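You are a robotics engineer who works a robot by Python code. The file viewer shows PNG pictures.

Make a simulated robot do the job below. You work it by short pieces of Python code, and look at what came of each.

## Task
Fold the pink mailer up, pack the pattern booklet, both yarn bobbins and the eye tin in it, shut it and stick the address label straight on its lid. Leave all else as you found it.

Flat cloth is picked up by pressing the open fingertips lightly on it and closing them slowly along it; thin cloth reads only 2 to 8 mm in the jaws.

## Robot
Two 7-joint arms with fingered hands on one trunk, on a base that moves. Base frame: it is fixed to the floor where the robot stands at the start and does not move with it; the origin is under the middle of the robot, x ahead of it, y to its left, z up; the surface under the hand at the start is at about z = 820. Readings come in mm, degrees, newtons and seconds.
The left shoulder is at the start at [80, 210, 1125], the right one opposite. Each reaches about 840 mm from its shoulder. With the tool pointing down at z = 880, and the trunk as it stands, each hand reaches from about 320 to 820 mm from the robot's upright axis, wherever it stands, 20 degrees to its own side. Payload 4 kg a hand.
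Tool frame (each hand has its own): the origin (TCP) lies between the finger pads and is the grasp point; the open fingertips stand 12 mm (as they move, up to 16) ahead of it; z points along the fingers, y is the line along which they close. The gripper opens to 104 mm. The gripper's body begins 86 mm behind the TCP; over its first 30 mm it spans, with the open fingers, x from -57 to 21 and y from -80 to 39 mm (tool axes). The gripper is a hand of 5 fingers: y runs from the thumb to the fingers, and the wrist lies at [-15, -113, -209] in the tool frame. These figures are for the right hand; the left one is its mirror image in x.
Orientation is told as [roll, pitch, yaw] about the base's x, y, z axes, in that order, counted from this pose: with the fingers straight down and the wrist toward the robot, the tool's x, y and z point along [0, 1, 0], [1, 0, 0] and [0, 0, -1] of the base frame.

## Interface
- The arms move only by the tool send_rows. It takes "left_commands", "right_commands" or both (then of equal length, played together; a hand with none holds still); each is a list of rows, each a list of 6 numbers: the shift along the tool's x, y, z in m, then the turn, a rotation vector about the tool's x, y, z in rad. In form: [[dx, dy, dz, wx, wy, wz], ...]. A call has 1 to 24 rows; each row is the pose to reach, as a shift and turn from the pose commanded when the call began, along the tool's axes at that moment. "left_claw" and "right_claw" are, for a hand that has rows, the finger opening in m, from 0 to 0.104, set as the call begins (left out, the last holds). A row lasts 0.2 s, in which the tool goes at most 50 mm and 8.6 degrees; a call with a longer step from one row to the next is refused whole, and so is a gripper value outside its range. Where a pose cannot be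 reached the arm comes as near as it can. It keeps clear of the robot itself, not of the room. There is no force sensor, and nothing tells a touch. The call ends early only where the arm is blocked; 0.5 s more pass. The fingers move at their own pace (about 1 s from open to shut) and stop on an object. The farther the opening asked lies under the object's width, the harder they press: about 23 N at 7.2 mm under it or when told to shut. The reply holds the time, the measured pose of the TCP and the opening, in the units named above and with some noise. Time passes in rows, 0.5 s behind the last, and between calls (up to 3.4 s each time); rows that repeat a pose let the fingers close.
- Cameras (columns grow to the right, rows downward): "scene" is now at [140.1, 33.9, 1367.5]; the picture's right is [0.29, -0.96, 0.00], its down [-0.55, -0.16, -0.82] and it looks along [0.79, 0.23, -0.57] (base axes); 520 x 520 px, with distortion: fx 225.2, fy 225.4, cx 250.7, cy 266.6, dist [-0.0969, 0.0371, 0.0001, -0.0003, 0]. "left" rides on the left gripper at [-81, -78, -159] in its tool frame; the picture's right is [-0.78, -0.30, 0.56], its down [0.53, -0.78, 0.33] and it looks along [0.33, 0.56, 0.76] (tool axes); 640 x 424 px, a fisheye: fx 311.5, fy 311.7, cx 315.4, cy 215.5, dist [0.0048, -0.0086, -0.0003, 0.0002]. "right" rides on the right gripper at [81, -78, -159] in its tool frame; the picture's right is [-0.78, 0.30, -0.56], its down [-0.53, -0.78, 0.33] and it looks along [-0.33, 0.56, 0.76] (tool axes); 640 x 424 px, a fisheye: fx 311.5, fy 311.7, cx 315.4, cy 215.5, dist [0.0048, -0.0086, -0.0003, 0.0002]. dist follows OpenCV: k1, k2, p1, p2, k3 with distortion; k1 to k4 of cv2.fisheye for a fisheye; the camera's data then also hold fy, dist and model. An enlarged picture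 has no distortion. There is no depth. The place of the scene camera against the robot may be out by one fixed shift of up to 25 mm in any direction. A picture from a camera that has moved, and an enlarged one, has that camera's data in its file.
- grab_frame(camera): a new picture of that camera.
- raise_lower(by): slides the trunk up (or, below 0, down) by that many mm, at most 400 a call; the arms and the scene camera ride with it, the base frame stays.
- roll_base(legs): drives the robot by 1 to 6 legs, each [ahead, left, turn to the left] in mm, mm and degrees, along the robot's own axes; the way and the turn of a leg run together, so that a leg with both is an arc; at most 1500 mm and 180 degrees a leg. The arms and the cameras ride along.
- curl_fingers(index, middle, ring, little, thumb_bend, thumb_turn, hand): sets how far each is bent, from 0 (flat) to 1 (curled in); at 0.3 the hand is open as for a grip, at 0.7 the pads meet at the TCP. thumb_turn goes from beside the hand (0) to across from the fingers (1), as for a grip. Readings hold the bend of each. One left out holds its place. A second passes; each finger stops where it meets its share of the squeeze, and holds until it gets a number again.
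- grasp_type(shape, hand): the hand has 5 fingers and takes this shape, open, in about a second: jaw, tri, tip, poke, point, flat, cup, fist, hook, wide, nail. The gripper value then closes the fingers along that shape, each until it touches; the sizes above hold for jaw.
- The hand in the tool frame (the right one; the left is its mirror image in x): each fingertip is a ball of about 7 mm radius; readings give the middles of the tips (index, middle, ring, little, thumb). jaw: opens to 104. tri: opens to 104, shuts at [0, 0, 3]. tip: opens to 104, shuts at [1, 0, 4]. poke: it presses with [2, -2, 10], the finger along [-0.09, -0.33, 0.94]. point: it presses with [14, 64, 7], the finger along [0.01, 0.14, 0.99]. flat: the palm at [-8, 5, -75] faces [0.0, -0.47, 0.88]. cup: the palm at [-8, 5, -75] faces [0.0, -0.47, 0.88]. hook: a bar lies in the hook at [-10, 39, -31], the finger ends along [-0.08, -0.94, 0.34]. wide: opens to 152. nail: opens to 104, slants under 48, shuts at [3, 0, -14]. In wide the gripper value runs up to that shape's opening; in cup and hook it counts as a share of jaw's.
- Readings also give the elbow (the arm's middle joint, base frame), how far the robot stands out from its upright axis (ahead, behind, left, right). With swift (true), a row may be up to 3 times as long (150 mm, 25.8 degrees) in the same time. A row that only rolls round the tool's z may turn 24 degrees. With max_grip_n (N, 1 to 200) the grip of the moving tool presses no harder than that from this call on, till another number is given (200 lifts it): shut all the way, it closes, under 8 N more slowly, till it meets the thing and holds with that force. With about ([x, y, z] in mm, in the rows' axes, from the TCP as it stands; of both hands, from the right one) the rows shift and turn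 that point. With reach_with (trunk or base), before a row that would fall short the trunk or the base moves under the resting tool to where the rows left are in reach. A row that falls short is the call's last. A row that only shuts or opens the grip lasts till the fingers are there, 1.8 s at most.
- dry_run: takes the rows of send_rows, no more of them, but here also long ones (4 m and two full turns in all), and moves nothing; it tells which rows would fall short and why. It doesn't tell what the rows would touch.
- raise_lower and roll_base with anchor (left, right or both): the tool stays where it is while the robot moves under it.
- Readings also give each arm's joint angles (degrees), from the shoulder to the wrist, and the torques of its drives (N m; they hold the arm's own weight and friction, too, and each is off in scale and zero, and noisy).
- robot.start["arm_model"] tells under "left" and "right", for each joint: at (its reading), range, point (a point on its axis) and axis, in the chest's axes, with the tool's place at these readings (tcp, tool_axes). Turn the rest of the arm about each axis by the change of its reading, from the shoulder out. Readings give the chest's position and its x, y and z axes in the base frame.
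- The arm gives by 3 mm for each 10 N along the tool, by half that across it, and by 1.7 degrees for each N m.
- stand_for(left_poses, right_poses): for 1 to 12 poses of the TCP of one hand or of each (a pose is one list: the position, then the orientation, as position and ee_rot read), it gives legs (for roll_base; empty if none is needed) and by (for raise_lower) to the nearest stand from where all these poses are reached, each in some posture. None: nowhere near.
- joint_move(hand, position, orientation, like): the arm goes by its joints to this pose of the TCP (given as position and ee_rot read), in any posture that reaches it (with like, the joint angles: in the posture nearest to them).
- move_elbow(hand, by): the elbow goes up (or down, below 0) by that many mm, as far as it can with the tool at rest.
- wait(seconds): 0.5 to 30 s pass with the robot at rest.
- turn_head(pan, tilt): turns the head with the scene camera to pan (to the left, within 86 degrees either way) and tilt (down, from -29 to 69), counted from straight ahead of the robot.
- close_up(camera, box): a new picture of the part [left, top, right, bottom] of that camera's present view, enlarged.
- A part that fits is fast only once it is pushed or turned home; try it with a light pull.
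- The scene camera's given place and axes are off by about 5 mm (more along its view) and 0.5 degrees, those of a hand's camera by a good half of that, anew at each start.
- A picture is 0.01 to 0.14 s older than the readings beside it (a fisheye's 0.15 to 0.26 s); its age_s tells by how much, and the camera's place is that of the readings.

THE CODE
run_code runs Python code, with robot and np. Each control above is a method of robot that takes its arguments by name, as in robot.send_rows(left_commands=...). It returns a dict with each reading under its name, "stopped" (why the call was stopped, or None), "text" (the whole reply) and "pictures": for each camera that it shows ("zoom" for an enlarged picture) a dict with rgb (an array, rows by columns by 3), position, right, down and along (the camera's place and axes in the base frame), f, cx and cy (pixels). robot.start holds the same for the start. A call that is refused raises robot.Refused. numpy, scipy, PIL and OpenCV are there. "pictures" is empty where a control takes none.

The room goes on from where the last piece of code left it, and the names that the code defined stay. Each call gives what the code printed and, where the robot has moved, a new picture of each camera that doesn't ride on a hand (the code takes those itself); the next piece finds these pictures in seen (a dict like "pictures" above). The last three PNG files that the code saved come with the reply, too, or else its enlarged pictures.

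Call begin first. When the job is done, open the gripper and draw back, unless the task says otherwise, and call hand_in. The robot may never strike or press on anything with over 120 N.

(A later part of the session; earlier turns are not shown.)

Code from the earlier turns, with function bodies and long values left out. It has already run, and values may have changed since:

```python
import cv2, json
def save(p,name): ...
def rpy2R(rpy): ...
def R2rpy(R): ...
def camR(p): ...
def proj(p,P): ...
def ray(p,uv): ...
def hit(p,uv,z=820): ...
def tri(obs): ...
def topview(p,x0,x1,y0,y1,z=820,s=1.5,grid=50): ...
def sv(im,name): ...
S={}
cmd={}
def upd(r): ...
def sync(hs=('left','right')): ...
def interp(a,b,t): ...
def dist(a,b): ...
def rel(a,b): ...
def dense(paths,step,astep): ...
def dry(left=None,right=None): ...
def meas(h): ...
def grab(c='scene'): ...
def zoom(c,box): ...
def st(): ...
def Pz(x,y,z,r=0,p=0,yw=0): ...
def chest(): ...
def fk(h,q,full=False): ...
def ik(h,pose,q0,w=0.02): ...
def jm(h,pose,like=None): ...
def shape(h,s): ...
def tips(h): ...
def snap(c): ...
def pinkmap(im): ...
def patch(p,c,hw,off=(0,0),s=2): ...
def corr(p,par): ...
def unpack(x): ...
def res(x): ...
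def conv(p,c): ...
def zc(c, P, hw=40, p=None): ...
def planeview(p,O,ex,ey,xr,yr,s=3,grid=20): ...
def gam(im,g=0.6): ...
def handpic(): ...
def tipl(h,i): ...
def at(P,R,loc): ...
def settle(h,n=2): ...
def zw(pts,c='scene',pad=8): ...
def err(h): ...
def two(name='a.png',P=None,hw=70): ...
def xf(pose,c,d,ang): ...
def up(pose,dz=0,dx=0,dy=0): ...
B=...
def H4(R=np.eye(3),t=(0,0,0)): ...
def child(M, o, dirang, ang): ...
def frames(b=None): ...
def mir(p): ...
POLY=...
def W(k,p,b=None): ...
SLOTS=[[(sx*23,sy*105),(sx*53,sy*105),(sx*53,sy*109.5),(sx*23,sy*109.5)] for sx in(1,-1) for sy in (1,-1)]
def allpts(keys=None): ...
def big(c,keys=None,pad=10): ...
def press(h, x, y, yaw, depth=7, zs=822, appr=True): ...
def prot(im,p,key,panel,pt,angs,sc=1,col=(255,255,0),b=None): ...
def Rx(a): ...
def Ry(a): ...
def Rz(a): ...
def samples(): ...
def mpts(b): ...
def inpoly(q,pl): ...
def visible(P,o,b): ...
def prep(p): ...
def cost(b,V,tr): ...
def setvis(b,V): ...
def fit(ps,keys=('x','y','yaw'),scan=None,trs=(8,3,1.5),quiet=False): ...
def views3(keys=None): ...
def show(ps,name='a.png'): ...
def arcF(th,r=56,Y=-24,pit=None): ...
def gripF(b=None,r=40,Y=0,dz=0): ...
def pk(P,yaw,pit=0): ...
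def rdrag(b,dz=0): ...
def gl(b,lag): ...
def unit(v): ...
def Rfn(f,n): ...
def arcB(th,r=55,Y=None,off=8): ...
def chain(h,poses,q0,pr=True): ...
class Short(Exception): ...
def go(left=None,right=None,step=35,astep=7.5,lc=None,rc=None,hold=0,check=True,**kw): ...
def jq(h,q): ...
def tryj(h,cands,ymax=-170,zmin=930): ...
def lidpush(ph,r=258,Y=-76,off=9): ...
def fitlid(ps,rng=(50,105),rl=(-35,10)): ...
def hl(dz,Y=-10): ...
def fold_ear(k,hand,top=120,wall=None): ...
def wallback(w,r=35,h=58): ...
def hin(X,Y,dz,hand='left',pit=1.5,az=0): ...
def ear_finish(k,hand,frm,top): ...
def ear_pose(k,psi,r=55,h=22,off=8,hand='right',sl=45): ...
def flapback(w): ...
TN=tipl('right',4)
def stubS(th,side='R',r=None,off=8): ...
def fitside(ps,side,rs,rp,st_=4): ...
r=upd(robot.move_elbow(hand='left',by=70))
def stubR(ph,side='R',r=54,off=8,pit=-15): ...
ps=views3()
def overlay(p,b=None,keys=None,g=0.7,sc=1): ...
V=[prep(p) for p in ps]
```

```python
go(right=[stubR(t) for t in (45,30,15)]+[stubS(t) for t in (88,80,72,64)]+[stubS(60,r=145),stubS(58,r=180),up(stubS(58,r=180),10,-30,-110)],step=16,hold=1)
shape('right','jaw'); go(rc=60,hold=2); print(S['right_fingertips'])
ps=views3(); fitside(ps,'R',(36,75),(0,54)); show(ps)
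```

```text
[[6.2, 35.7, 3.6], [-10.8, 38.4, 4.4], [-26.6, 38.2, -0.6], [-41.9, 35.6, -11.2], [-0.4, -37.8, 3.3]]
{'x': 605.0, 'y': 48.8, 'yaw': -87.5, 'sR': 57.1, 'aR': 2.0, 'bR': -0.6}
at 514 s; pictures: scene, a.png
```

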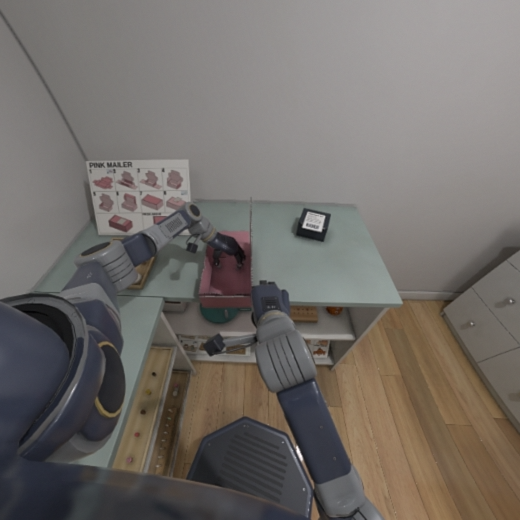

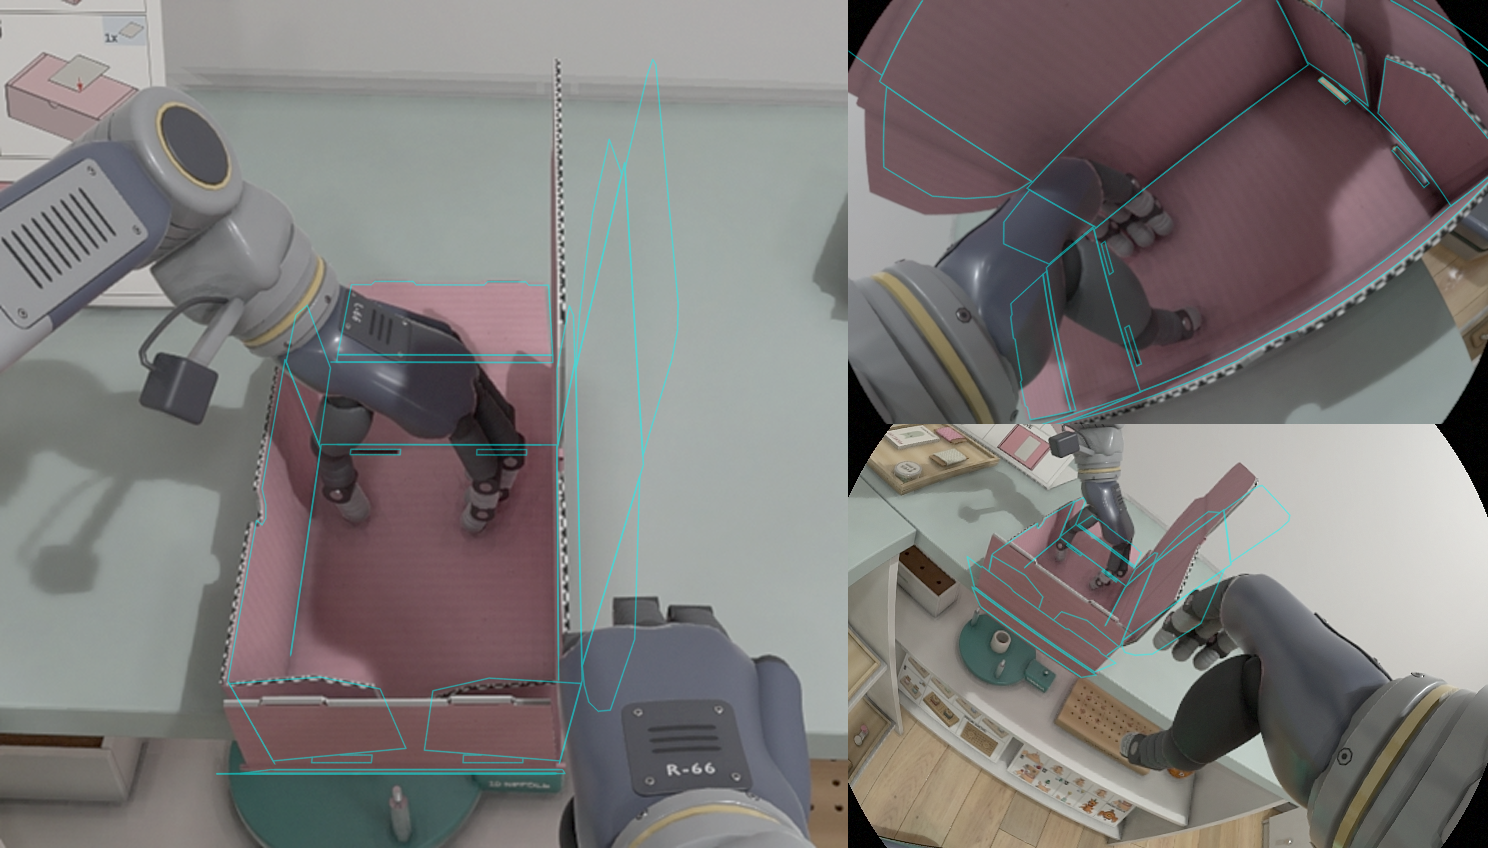

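```python
B.update(x=602,y=55.4,yaw=-90.5,Bk=90,lid=0,sR=58,aR=12,bR=12)
fit(ps,scan={'Bk':(84,98),'lid':(-8,8),'F':(74,92),'dR':(-20,20)},trs=(2,1.5))
def fitside(ps,side,rs,rp,st_=2.5):
    V=[prep(p) for p in ps]; best=[]
    for a in np.arange(rs[0],rs[1]+.1,st_):
        for l in np.arange(rp[0],rp[1]+.1,st_*1.6):
            bb={**B,'s'+side:a,'a'+side:l/2,'b'+side:l/2}; setvis(bb,V); best.append((cost(bb,V,2.5),a,l))
    best.sort(); _,a,l=best[0]; B.update({'s'+side:a,'a'+side:l/2,'b'+side:l/2}); print([(round(c),a,l) for c,a,l in best[:4]])
fitside(ps,'R',(45,70),(8,48)); show(ps)
```

```text
{'x': 604.4, 'y': 48.1, 'yaw': -87.4, 'Bk': 91.1, 'lid': -0.3, 'F': 79.9, 'dR': -0.9}
[(-613, np.float64(60.0), np.float64(20.0)), (-610, np.float64(60.0), np.float64(16.0)), (-608, np.float64(62.5), np.float64(12.0)), (-605, np.float64(57.5), np.float64(24.0))]
at 514 s; pictures: a.png
```

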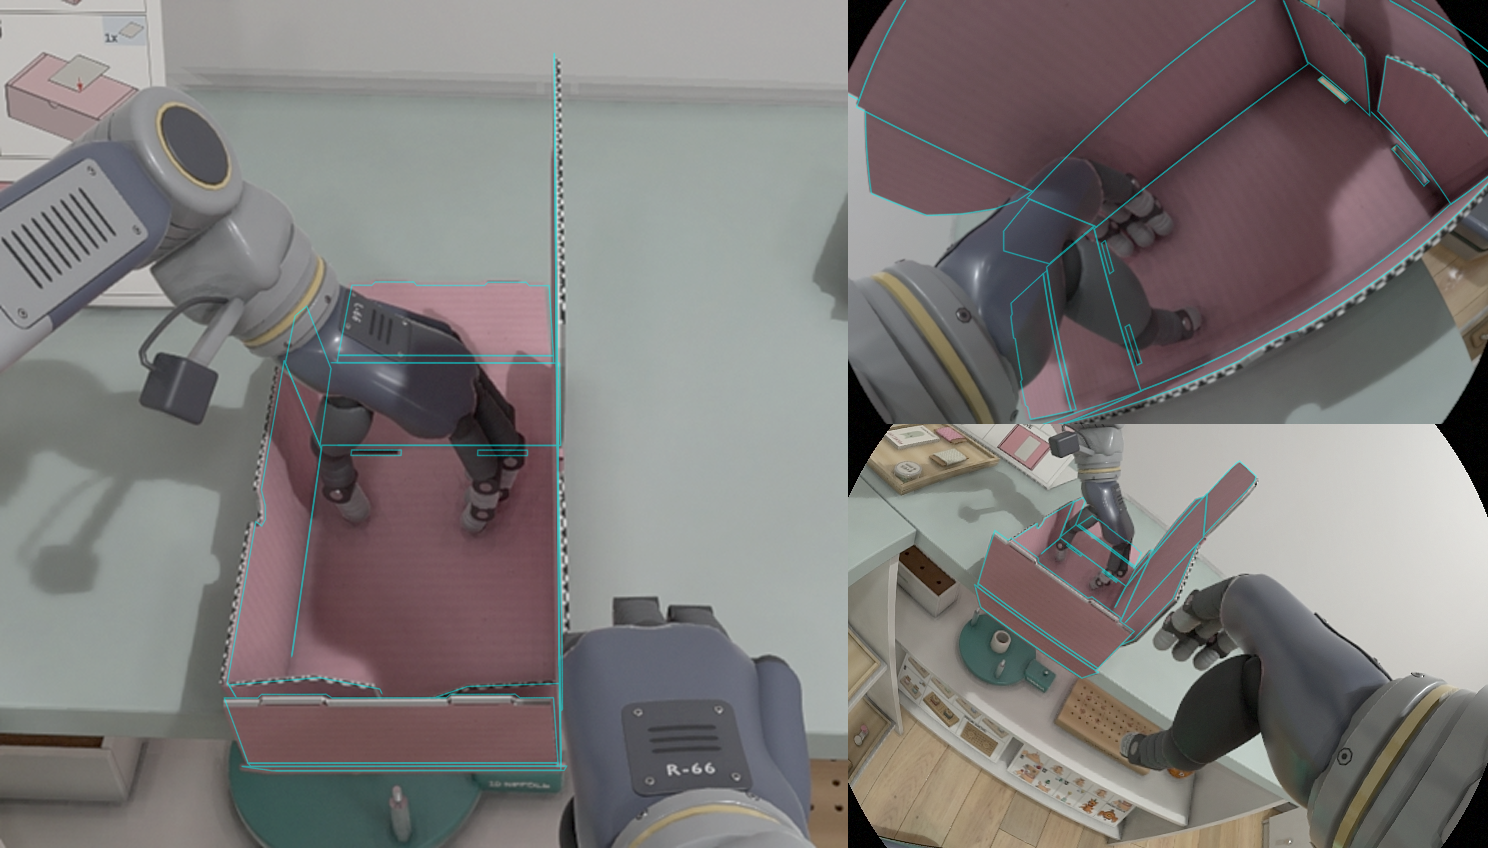

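```python
def handsph(h,ft=None):
    ft=np.array(S[h+'_fingertips'] if ft is None else ft,float).copy(); sg=1 if h=='right' else -1
    ft[:,0]*=sg; L=[]
    def cap(a,b,r0,r1,name,n=5):
        for t in np.linspace(0,1,n): L.append((np.array(a,float)*(1-t)+np.array(b,float)*t,r0*(1-t)+r1*t,name))
    K=[(11,28,-76),(-10,33,-79),(-28,28,-77),(-44,20,-72)]
    for i,k in enumerate(K):
        k=np.array(k,float); t=ft[i]; d=np.linalg.norm((t-k)[1:]); l1=[46,49,46,38][i]; l2=float(np.interp(d,[45,75,90],[40,42,47]))*[1,1,1,.9][i]
        u=(t-k)[1:]/d; a=np.clip((l1*l1-l2*l2+d*d)/(2*d),-l1,l1); hh=np.sqrt(max(l1*l1-a*a,0))
        p=np.r_[(k[0]+t[0])/2,k[1:]+a*u+hh*np.array([u[1],-u[0]])]
        v=(t-p)[1:]; dd=np.linalg.norm(v); q=np.r_[t[0],(p+t)[1:]/2+np.sqrt(max(24**2-dd*dd/4,0))*np.array([v[1],-v[0]])/dd]
        cap(k,p,10,8.5,'f%d'%i); cap(p,q,8.5,7.5,'f%d'%i,3); cap(q,t,7.5,7,'tip%d'%i,3)
        cap(k,(k[0]*.6-5,-45,-113),11,20,'palm')
    t=ft[4]; a=np.array([6,-30,-88.]); 
    if t[2]>-8: m=np.array([3,-30+(t[1]+9)*0.22,-50.]); q=t+(m-t)*0.42+[0,-3,0]
    elif t[1]<-5 and t[2]>-20: m=np.array([3,-45,-52.]); q=t+[0,-22,-5]
    else: m=np.array([14,-15 if t[1]>20 else -30,-55.]); q=t+[2,-19,-12 if t[1]>20 else 3]
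    cap(a,m,16,12,'thb'); cap(m,q,11,8.5,'thb',4); cap(q,t,8,7.3,'tip4',3)
    cap((-15,-55,-128),(-15,-113,-209),34,46,'wrist',4); cap((81,-78,-159),(81,-78,-159),30,30,'cam',1); cap((25,-92,-180),(81,-80,-162),10,10,'cam',4)
    P=np.array([l[0] for l in L]); P[:,0]*=sg
    return P,np.array([l[1] for l in L]),np.array([l[2] for l in L])
def pdist(P,k,M):
    m=M[k]; q=(P-m[:3,3])@m[:3,:3]; pl=np.array(POLY[k],float); ins=inpoly(q[:,:2],pl); dm=np.full(len(q),1e9)
    for i in range(len(pl)):
        a,b=pl[i-1],pl[i]; t=np.clip((q[:,:2]-a)@(b-a)/((b-a)@(b-a)),0,1); dm=np.minimum(dm,np.linalg.norm(q[:,:2]-a-t[:,None]*(b-a),axis=1))
    return np.hypot(np.where(ins,0,dm),q[:,2])-1
def clear(h,poses,ft=None,b=None,th=6,skip=(),frm=True,other=True):
    P,r,nm=handsph(h,ft); poses=poses if isinstance(poses,list) else [poses]; out={}
    seq=[]; cur=cmd[h] if frm else poses[0]
    for j,p in enumerate(poses):
        d,a=dist(cur,p); n=max(1,int(max(d/8,a/4))); seq+=[(j,interp(cur,p,(i+1)/n)) for i in range(n)]; cur=p
    oh='left' if h=='right' else 'right'; P2,r2,n2=handsph(oh); m2=meas(oh); P2=P2@m2[1].T+m2[0]
    for j,p in seq:
        M=frames(b[j] if isinstance(b,list) else b); X=P@p[1].T+p[0]
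        items=[(k,pdist(X,k,M)-r) for k in POLY if k not in skip]
        items.append(('table',np.where((X[:,0]+r>522)|(X[:,1]+r>270),X[:,2]-r-820,99)))
        if other: items.append(('otherhand',(np.linalg.norm(X[:,None]-P2[None],axis=2)-r2[None]).min(1)-r))
        for k,d in items:
            i=d.argmin()
            if d[i]<th and (k not in out or d[i]<out[k][0]): out[k]=(round(float(d[i])),str(nm[i]),j)
    return out
print(clear('right',cmd['right'],th=30),clear('left',meas('left'),th=15))
go(right=up(cmd['right'],40,-20,-40)); shape('right','point')
p0=lidpush(95)
path=[up(p0,15,-50,-110),up(p0,15,-45,0),p0]
print(clear('right',path,th=12)); print(dry(right=path+[lidpush(80),lidpush(68)]))
```

```text
{'dR': (5, 'f0', 0), 'bR': (26, 'tip0', 0)} {'base': (2, 'tip1', 0), 'Bk': (14, 'f3', 0), 'table': (4, 'tip1', 0)}
{}
every row is in reach
right fingertips at the last pose, as now bent (base frame): [[550.0, -37.0, 1072.0], [465.0, -73.0, 1076.0], [462.0, -89.0, 1081.0], [462.0, -100.0, 1081.0], [510.0, -38.0, 1076.0]]
at 516 s; pictures: scene
```

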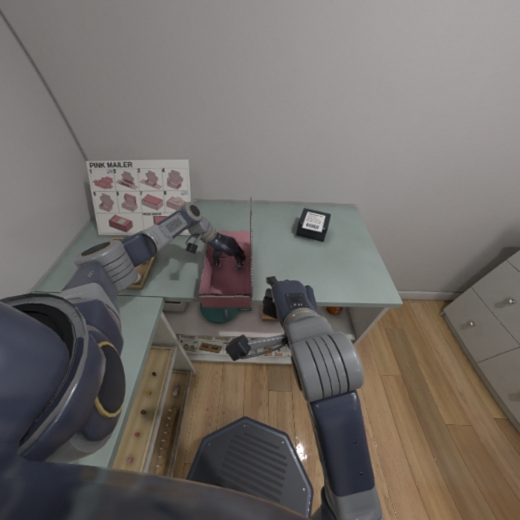

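```python
go(right=path[:-1],step=30); go(right=p0,step=15)
go(right=[lidpush(t) for t in np.arange(91,69,-3.5)],step=14,hold=4)
go(right=[lidpush(t) for t in np.arange(74,96,3)],step=10,hold=1)
go(right=[up(lidpush(95),15,-60)],step=20)
ps=views3(); fit(ps,scan={'Bk':(76,95),'lid':(-10,6)}); fitside(ps,'R',(50,68),(8,36)); show(ps)
```

```text
{'x': 604.7, 'y': 49.1, 'yaw': -87.1, 'Bk': 79.6, 'lid': 0.2}
[(-543, np.float64(60.0), np.float64(16.0)), (-526, np.float64(50.0), np.float64(16.0)), (-525, np.float64(57.5), np.float64(20.0)), (-525, np.float64(60.0), np.float64(12.0))]
at 529 s; pictures: scene, a.png
```

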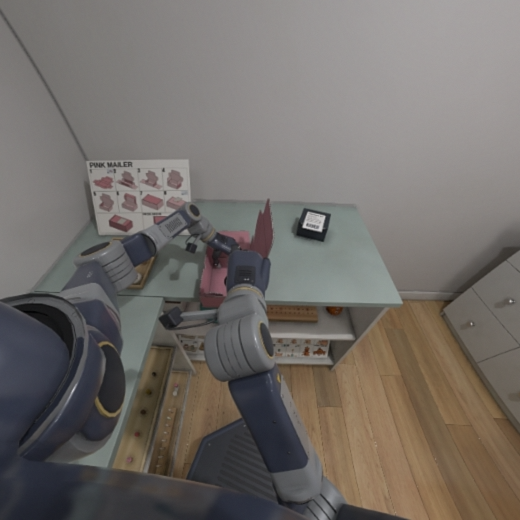

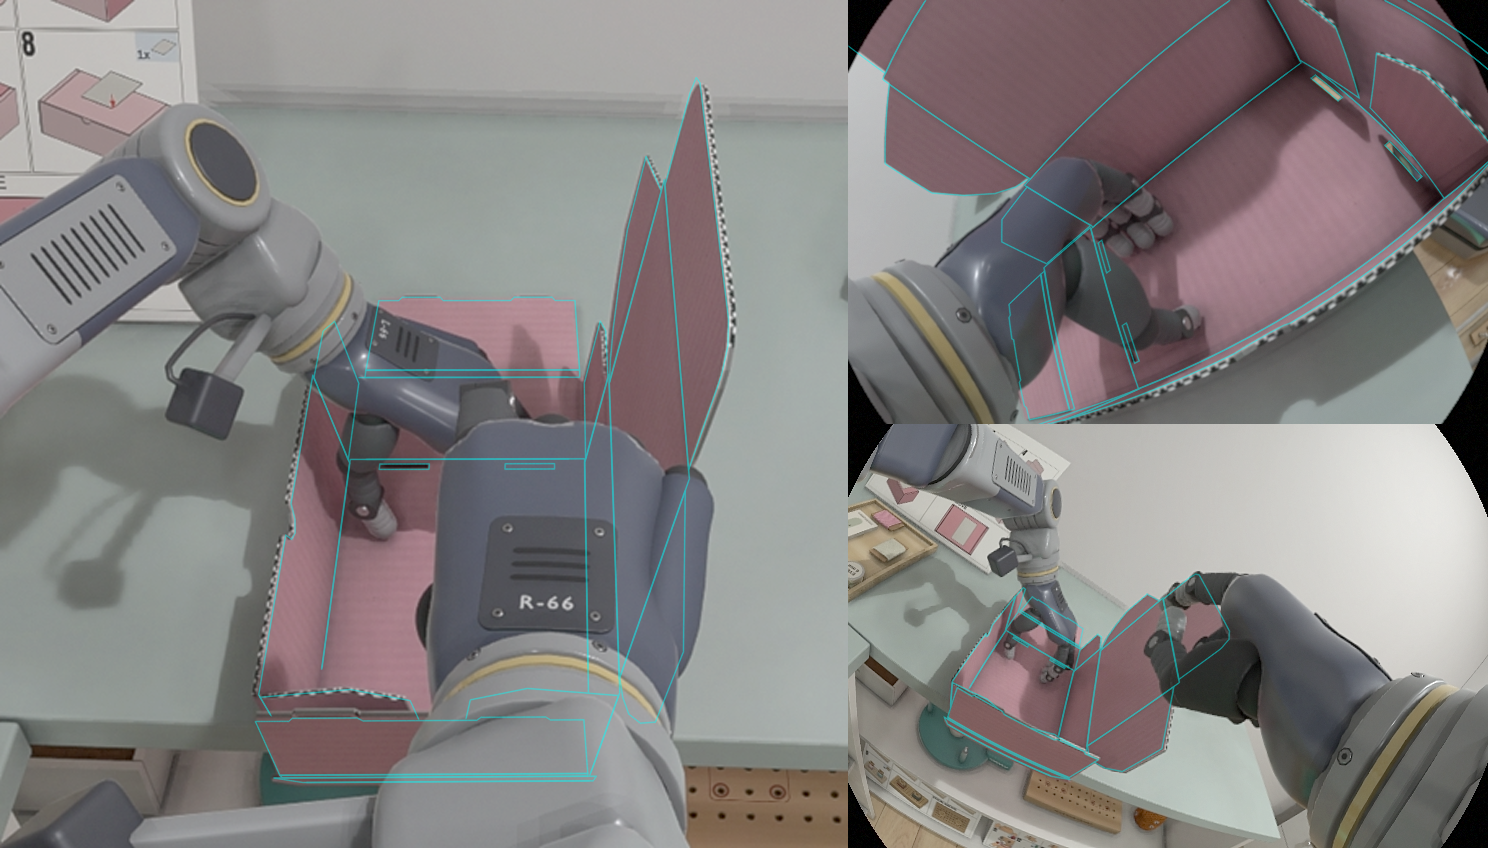

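```python
def jawft(w,h='right'):
    y=w/2+7.7; f=np.array([[6,y,3.7],[-11,y,4.4],[-27,y,-0.4],[-42,y,-12],[0,-y,3]],float)
    if h=='left': f[:,0]*=-1
    return f
def rollp(s,ph,side='R',r=50,w=None,pit=None,off=8,X=-8):
    sg=1 if side=='R' else -1
    b={**B,'s'+side:s,'a'+side:ph/2,'b'+side:ph/2}
    pit=float(np.interp(ph,[85,135],[-25,0])) if pit is None else pit
    Pf=W('b'+side,(r,sg*X,-off),b); Yf=((Pf-W('base',(0,0,0)))@frames()['base'][:3,1])*sg
    if w is None: w=60 if ph<=90 else min(62,(Yf+122)/np.cos(np.radians(pit))-15.5)
    R=Rz(B['yaw']+sg*90)@rpy2R([0,pit,0])
    return at(Pf,R,(0,w/2+7.7,4.2)),w,b
print(W('bR',(50,-8,-8))-W('bR',(50,0,-8)))
seq=[(58,16),(66,18),(74,20),(82,22),(90,26)]+[(90,p) for p in range(34,91,8)]
R_=[rollp(*s_) for s_ in seq]
pre=[up(cmd['right'],0,-40,50),up(R_[0][0],25,-45),up(R_[0][0],2,-8)]
print(clear('right',pre[:1],th=15)); print(clear('right',pre,ft=jawft(60),th=15))
print(clear('right',[r[0] for r in R_],ft=jawft(60),b=[r[2] for r in R_],th=10,frm=False))
print(dry(right=pre+[r[0] for r in R_]))
for ph in range(90,181,15):
    p,w,b=rollp(90,ph); print(ph,np.round(p[0]),round(w,1),clear('right',p,ft=jawft(w),b=b,frm=False,th=5))
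```

```text
[-0.40419328  7.98978271  0.        ]
{}
{'bR': (-2, 'f1', 2)}
{'bR': (-8, 'tip1', 0), 'sR': (7, 'tip4', 12)}
every row is in reach
right fingertips at the last pose, as now bent (base frame): [[553.0, 147.0, 922.0], [472.0, 108.0, 948.0], [470.0, 93.0, 952.0], [471.0, 80.0, 956.0], [513.0, 144.0, 934.0]]
90 [509.  52. 897.] 60 {'bR': (0, 'tip1', 0)}
105 [514.  53. 889.] 51.2 {'eFR': (5, 'tip4', 0), 'sR': (0, 'tip4', 0), 'bR': (0, 'tip1', 0)}
120 [513.  53. 880.] 46.9 {'eFR': (4, 'tip4', 0), 'sR': (0, 'tip4', 0), 'bR': (0, 'tip1', 0)}
135 [511.  52. 872.] 40.5 {'eFR': (4, 'tip4', 0), 'sR': (0, 'tip4', 0), 'aR': (5, 'thb', 0), 'bR': (0, 'tip1', 0)}
150 [506.  52. 861.] 31.7 {'eFR': (4, 'tip4', 0), 'sR': (0, 'tip4', 0), 'bR': (0, 'tip1', 0)}
165 [501.  52. 853.] 20.6 {'eFR': (4, 'tip4', 0), 'sR': (0, 'tip4', 0), 'bR': (0, 'tip1', 0)}
180 [494.  52. 849.] 8.0 {'eFR': (3, 'tip0', 0), 'eBR': (3, 'tip2', 0), 'sR': (0, 'tip4', 0), 'bR': (0, 'tip0', 0)}
at 529 s; pictures: scene
```

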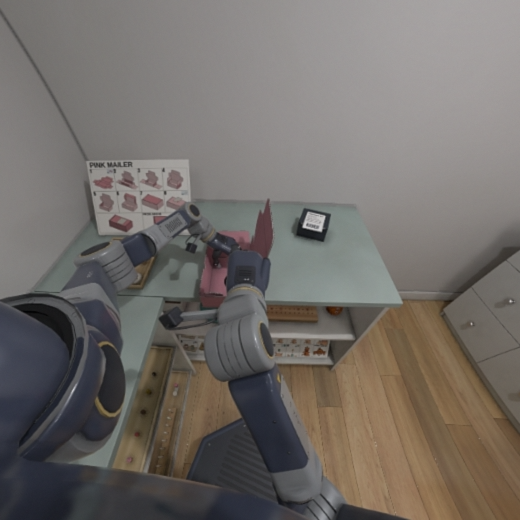

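```python
go(right=pre[0],step=25); shape('right','jaw'); go(rc=60,hold=2)
go(right=[pre[1],up(R_[0][0],2,-18)],step=25)
go(right=[r[0] for r in R_],step=8,hold=1); st()
ps=views3(); fitside(ps,'R',(80,98),(70,110)); fit(ps,scan={'Bk':(76,95),'F':(76,95)}); show(ps)
```

```text
left [653.3  61.7 834.8] [  0.6   0.  -89.9] w 50.9 jaw err [ 1.5 -3.2 13.8] 1.6 q [40, 67, -83, 34, 110, -70, -89] elb [ 388.  262. 1113.]
right [510.7  52.  899. ] [  0.2 -22.8   2.7] w 60.4 jaw err [ 1.2 -0.3  2.1] 0.4 q [-71, 32, 17, 70, -46, -53, 44] elb [  93. -145.  967.]
[(-609, np.float64(92.5), np.float64(86.0)), (-603, np.float64(92.5), np.float64(90.0)), (-600, np.float64(92.5), np.float64(94.0)), (-595, np.float64(92.5), np.float64(82.0))]
{'x': 605.8, 'y': 49.6, 'yaw': -87.3, 'Bk': 79.6, 'F': 81.0}
at 541 s; pictures: scene, a.png
```

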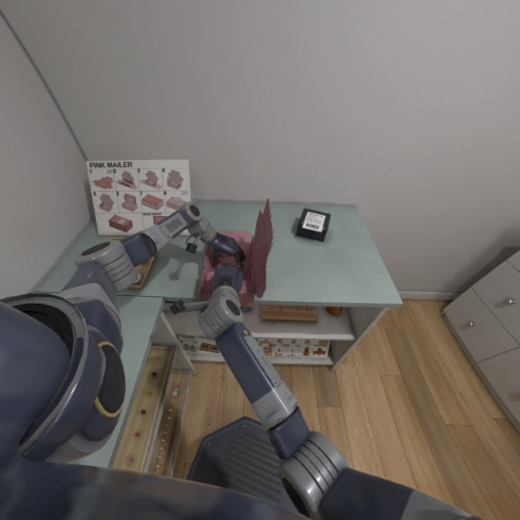

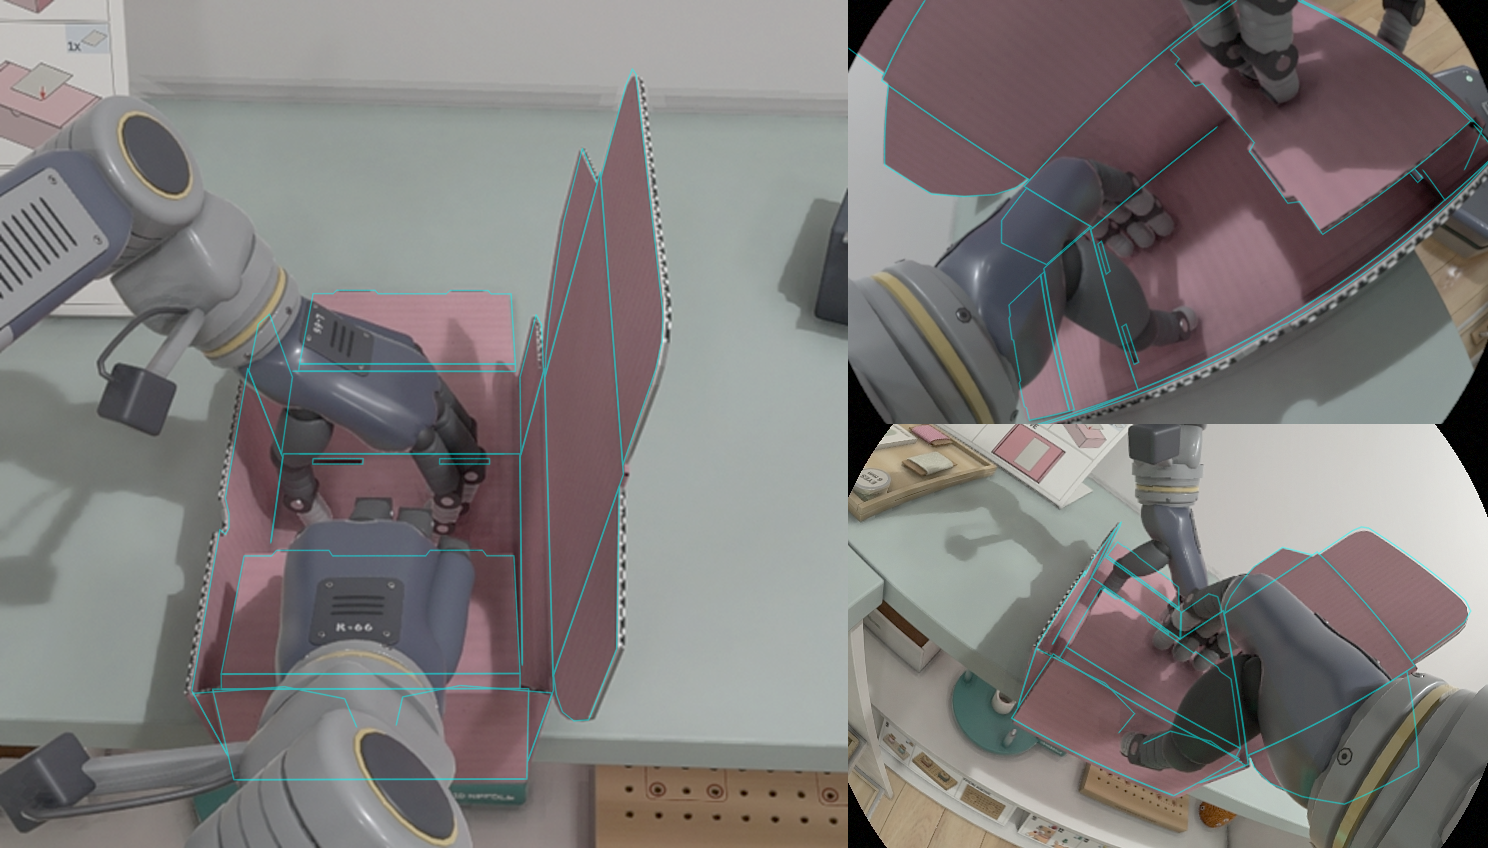

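```python
def roll(h,side,phs):
    for ph in phs:
        p,w,b=rollp(90,ph,side)
        go(**{h:p,h[0]+'c':w},step=4,hold=0,check=False,max_grip_n=25)
        print(ph,round(w,1),S[h+'_grip_width'],np.round(err(h),1),np.round(err('left' if h=='right' else 'right'),1))
roll('right','R',(100,110,120,130,138,146))
ps=views3(); fitside(ps,'R',(78,98),(120,165)); fit(ps,scan={'Bk':(76,95),'F':(76,95)}); show(ps)
```

```text
100 52.1 44.0 [-2.8  0.4  1.8] [ 1.  -3.9 13.1]
110 50.0 50.5 [ 0.4 -0.1  2.4] [ 1.5 -4.  12.6]
120 46.9 46.6 [-1.7  1.6  2.2] [ 1.1 -3.7 13.1]
130 42.8 43.1 [-0.1  0.7  3. ] [ 1.7 -3.6 14.8]
138 38.9 39.2 [0.7 1.3 4.7] [ 1.5 -3.4 14.3]
146 34.3 36.7 [2.3 1.8 8.4] [ 2.  -3.9 14.7]
[(-557, np.float64(88.0), np.float64(136.0)), (-556, np.float64(88.0), np.float64(132.0)), (-553, np.float64(90.5), np.float64(120.0)), (-553, np.float64(88.0), np.float64(128.0))]
{'x': 605.8, 'y': 49.8, 'yaw': -87.2, 'Bk': 79.8, 'F': 82.3}
at 546 s; pictures: scene, a.png
```

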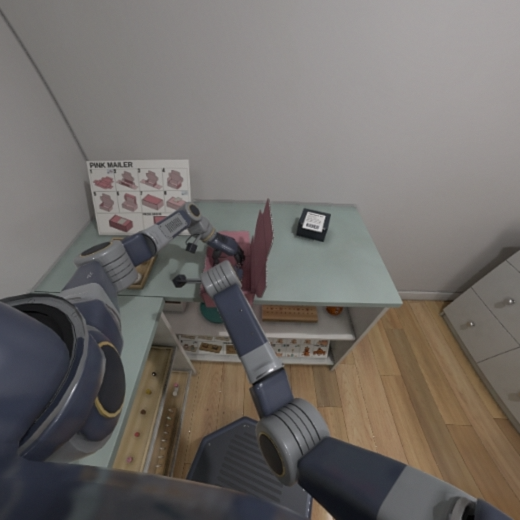

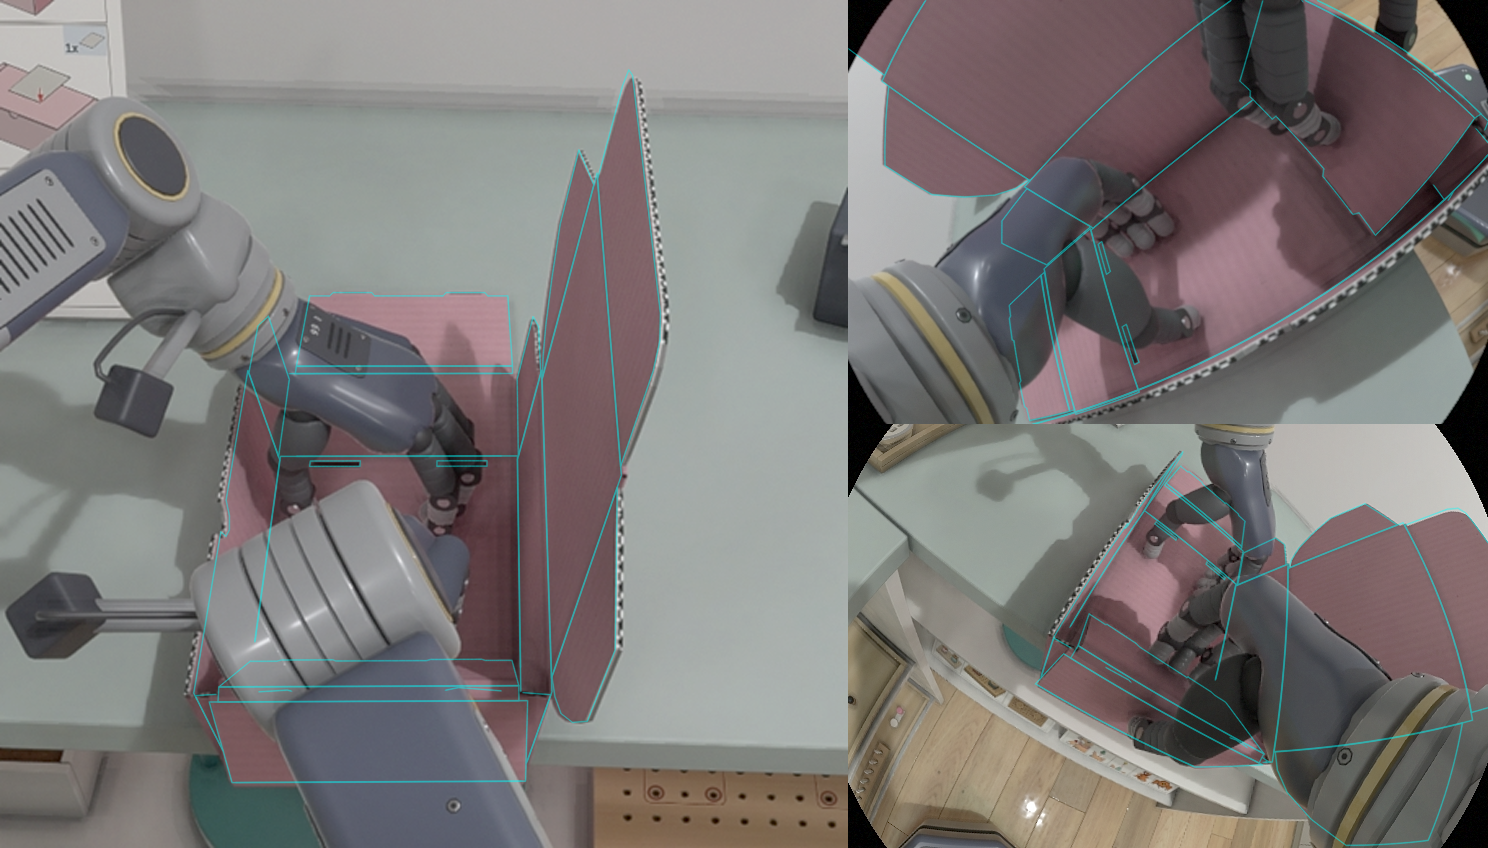

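```python
print(S['right_fingertips'],S['right_joint torques']); print(np.round((tips('right')-W('base',(0,0,0)))@frames()['base'][:3,:3],1))
a=zc('left',W('base',(-55,-100,50)),80); b=zc('right',W('base',(-65,-108,60)),70); c=zc('scene',W('base',(65,-108,55)),16); d=zc('scene',W('base',(-65,-108,55)),16)
sv(np.hstack([gam(a['rgb'],.55),gam(b['rgb'],.55)]),'a.png'); sv(np.hstack([gam(d['rgb'],.55),gam(c['rgb'],.55)]),'b.png')
sv(np.hstack([overlay(a,g=.55),overlay(b,g=.55)]),'c.png')
```

```text
[[5.6, 23.7, 3.4], [-10.3, 27.3, 3.6], [-26.7, 23.0, 0.3], [-43.9, 23.1, -11.8], [0.2, -26.5, 2.9]] [-0.52, 9.89, 0.08, 1.36, 0.12, -0.03, -0.27]
[[ -15.3  -70.9   48.1]
 [   0.7  -67.3   47.9]
 [  17.1  -71.7   51.1]
 [  34.3  -71.9   63.1]
 [ -10.1 -121.1   48. ]]
at 546 s; pictures: a.png, b.png, c.png
```

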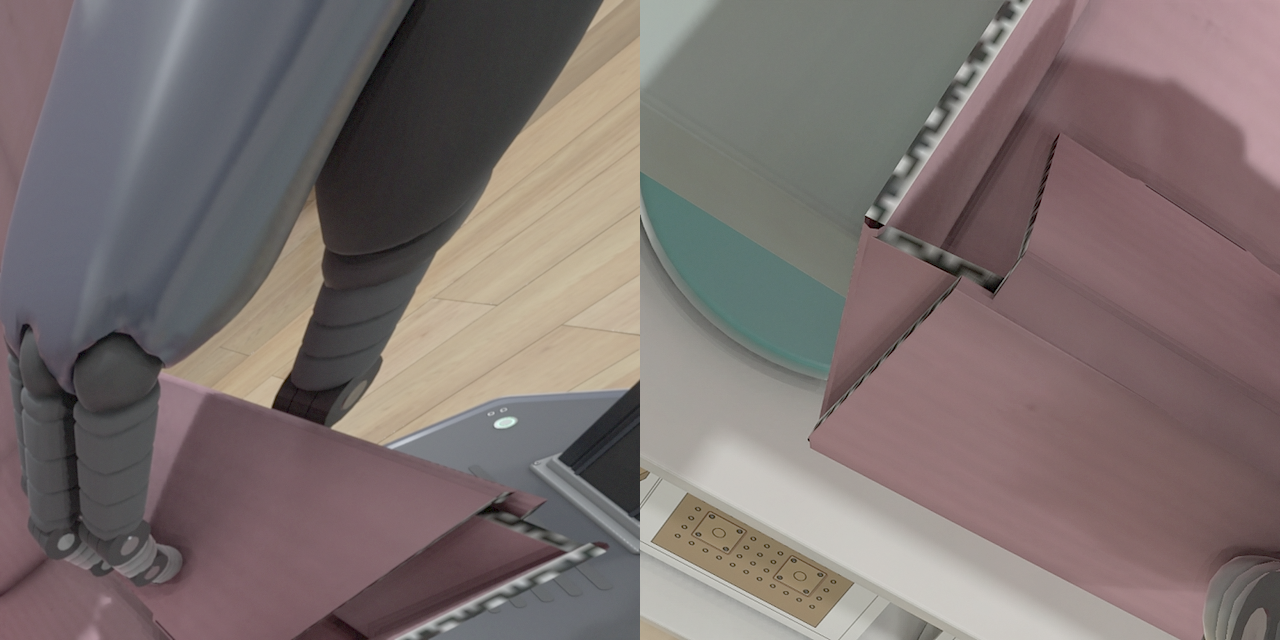

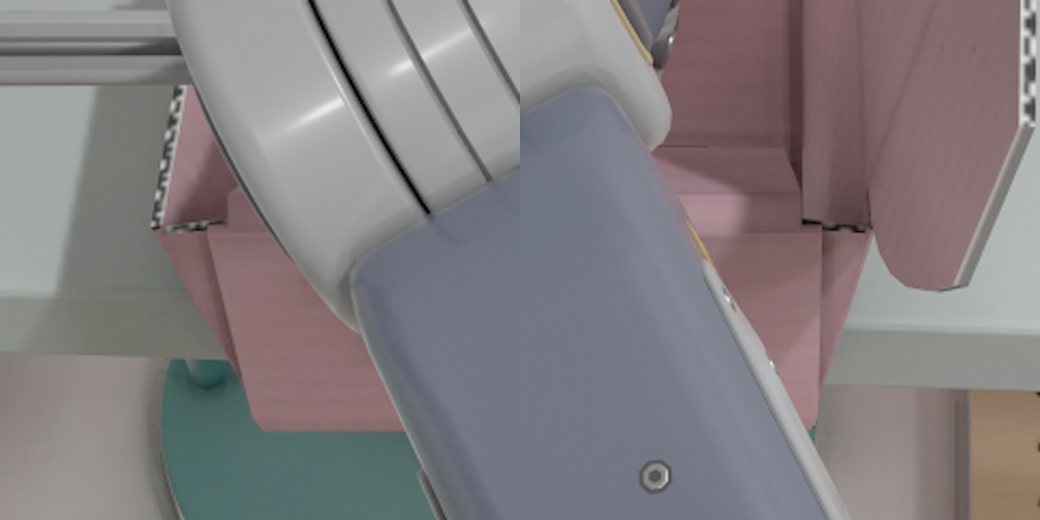

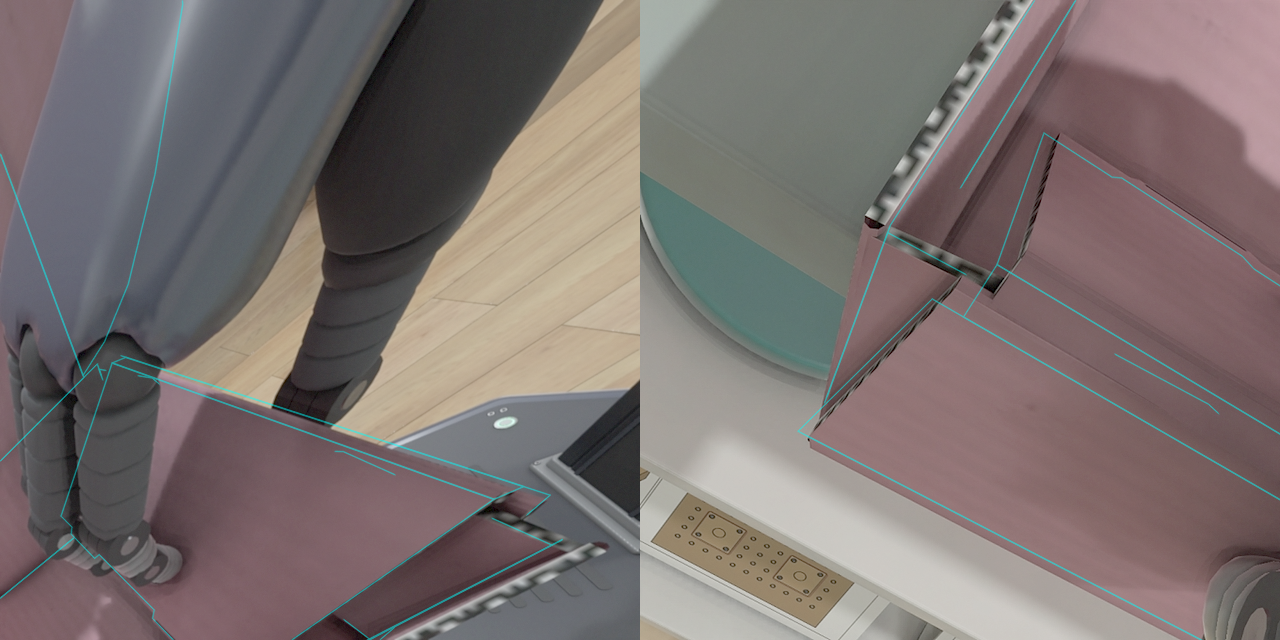

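```python
for ph,dz in ((154,4),(162,5),(170,5)):
    p,w,b=rollp(90,ph,'R'); go(right=up(p,dz),rc=w,step=4,check=False,max_grip_n=25)
    print(ph,round(w,1),S['right_grip_width'],np.round(err('right'),1),np.round((tips('right')[[0,1,4]]-W('base',(0,0,0)))@frames()['base'][:3,:3],1).tolist())
ps=views3(); fitside(ps,'R',(82,96),(140,184)); fit(ps,scan={'Bk':(76,95),'F':(76,95)}); show(ps)
a=zc('left',W('base',(-10,-100,15)),80); sv(gam(a['rgb'],.55),'b.png')
```

```text
154 28.9 38.1 [2.9 1.1 8.1] [[-15.5, -73.1, 47.3], [1.7, -70.1, 47.6], [-9.4, -121.9, 47.6]]
162 23.0 37.8 [ 4.2  1.  10.7] [[-14.7, -73.7, 47.5], [1.9, -71.8, 47.2], [-9.0, -122.9, 46.9]]
170 16.5 37.8 [ 6.1  2.5 13.1] [[-16.2, -75.0, 47.0], [0.2, -72.1, 46.8], [-10.4, -122.4, 45.9]]
[(-545, np.float64(87.0), np.float64(140.0)), (-545, np.float64(89.5), np.float64(140.0)), (-545, np.float64(87.0), np.float64(184.0)), (-543, np.float64(87.0), np.float64(144.0))]
{'x': 605.4, 'y': 50.2, 'yaw': -87.5, 'Bk': 79.7, 'F': 82.6}
at 549 s; pictures: scene, a.png, b.png
```

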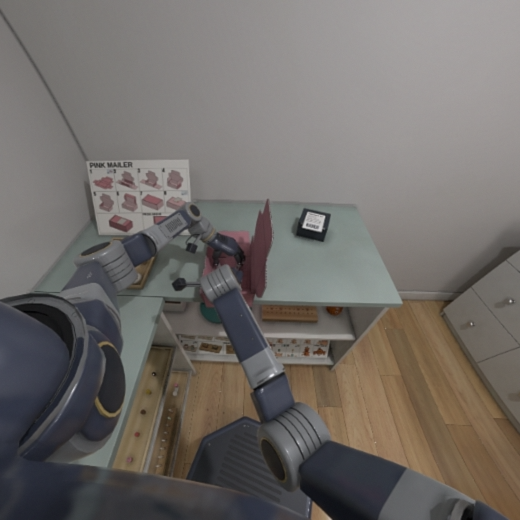

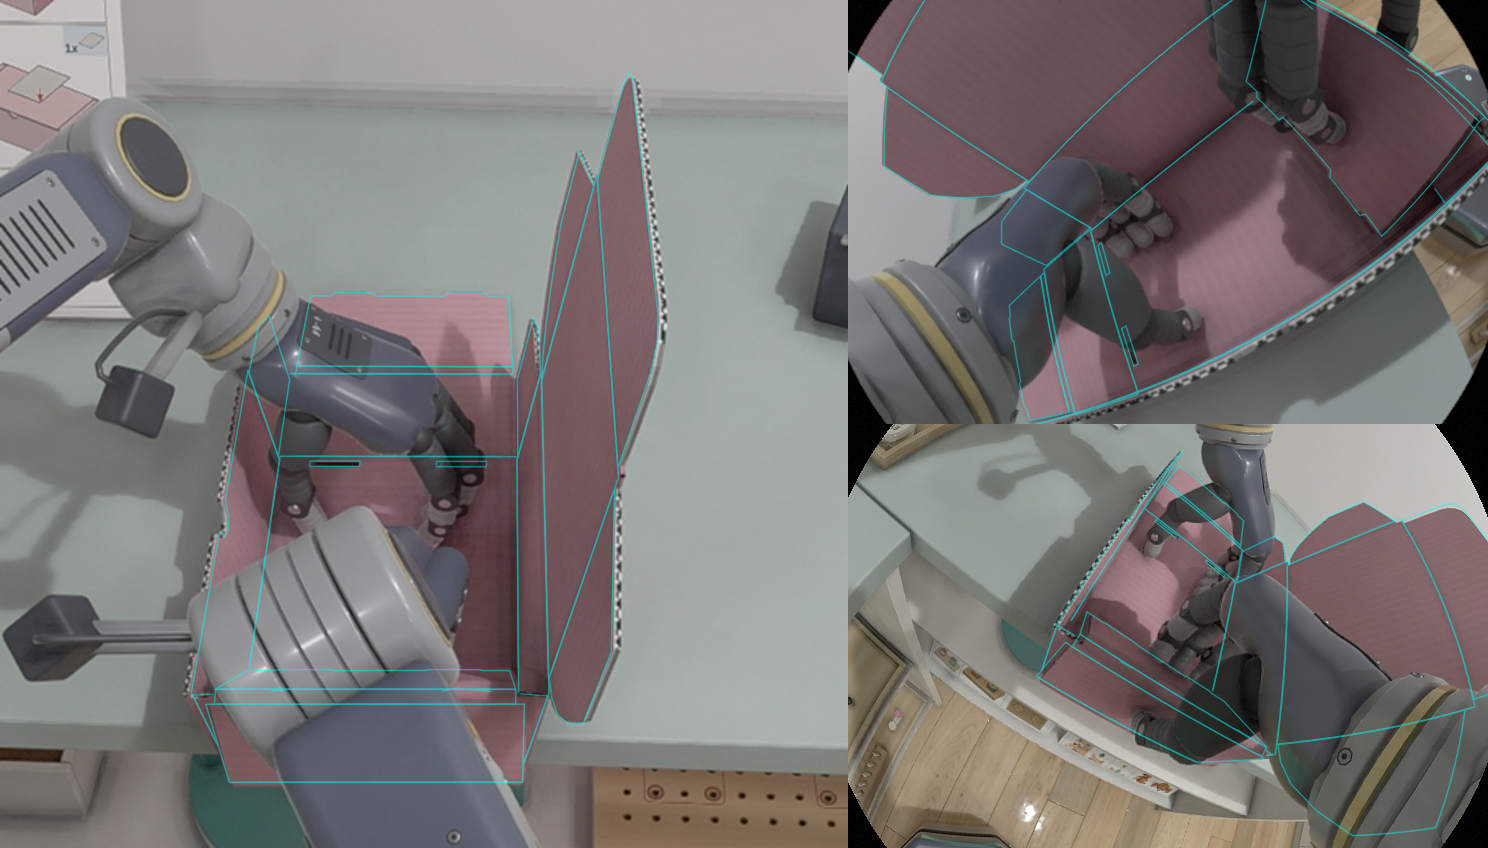

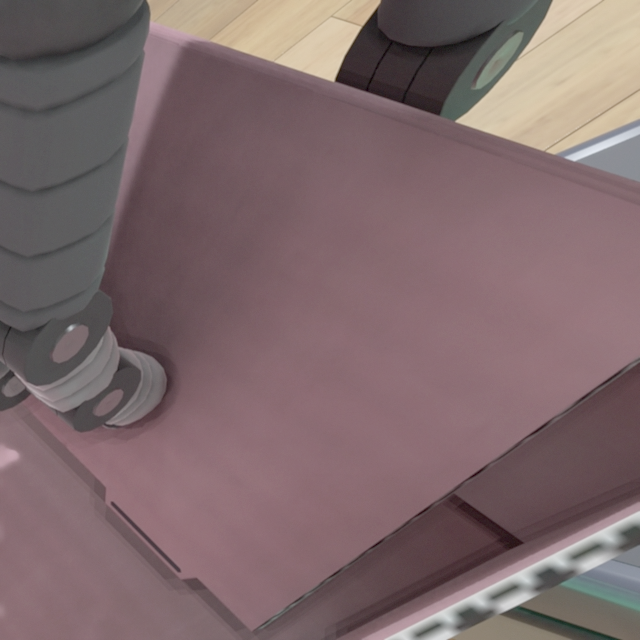

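```python
def toB(P): return (np.array(P,float)-W('base',(0,0,0)))@frames()['base'][:3,:3]
def hitB(p,uv,ax,val):
    M=frames()['base']; o=toB(p['position']); v=ray(p,uv)@M[:3,:3]; return o+v*(val-o[ax])/v[ax]
b=zc('right',W('base',(-68,-100,55)),55); a=zc('left',W('base',(-60,-100,55)),60)
M=frames()['base']
def xview(p,X): return gam(planeview(p,W('base',(X,0,0)),M[:3,1],-M[:3,2],(-135,-45),(-95,5),s=7,grid=10),.55)
sv(np.hstack([xview(b,-69),xview(a,-69)]),'a.png'); sv(np.hstack([gam(b['rgb'],.55),gam(a['rgb'],.55)]),'b.png')
print(toB(b['position']),toB(a['position']))
go(right=up(cmd['right'],8,3),rc=33,step=4,check=False); st()
```

```text
[ -84.20622415 -185.60785144  205.21067352] [-93.176887   -30.96645548 174.64200459]
left [653.9  59.9 834.7] [  0.5  -0.4 -89.9] w 49.2 jaw err [ 2.  -5.  13.7] 2.0 q [40, 67, -83, 34, 110, -70, -89] elb [ 389.  261. 1116.]
right [506.   54.9 870.3] [ 0.1 -1.1  2.8] w 37.6 jaw err [3.4 2.4 5.8] 1.1 q [-67, 44, 23, 58, -34, -66, 29] elb [ 133. -106. 1008.]
at 550 s; pictures: scene, a.png, b.png
```

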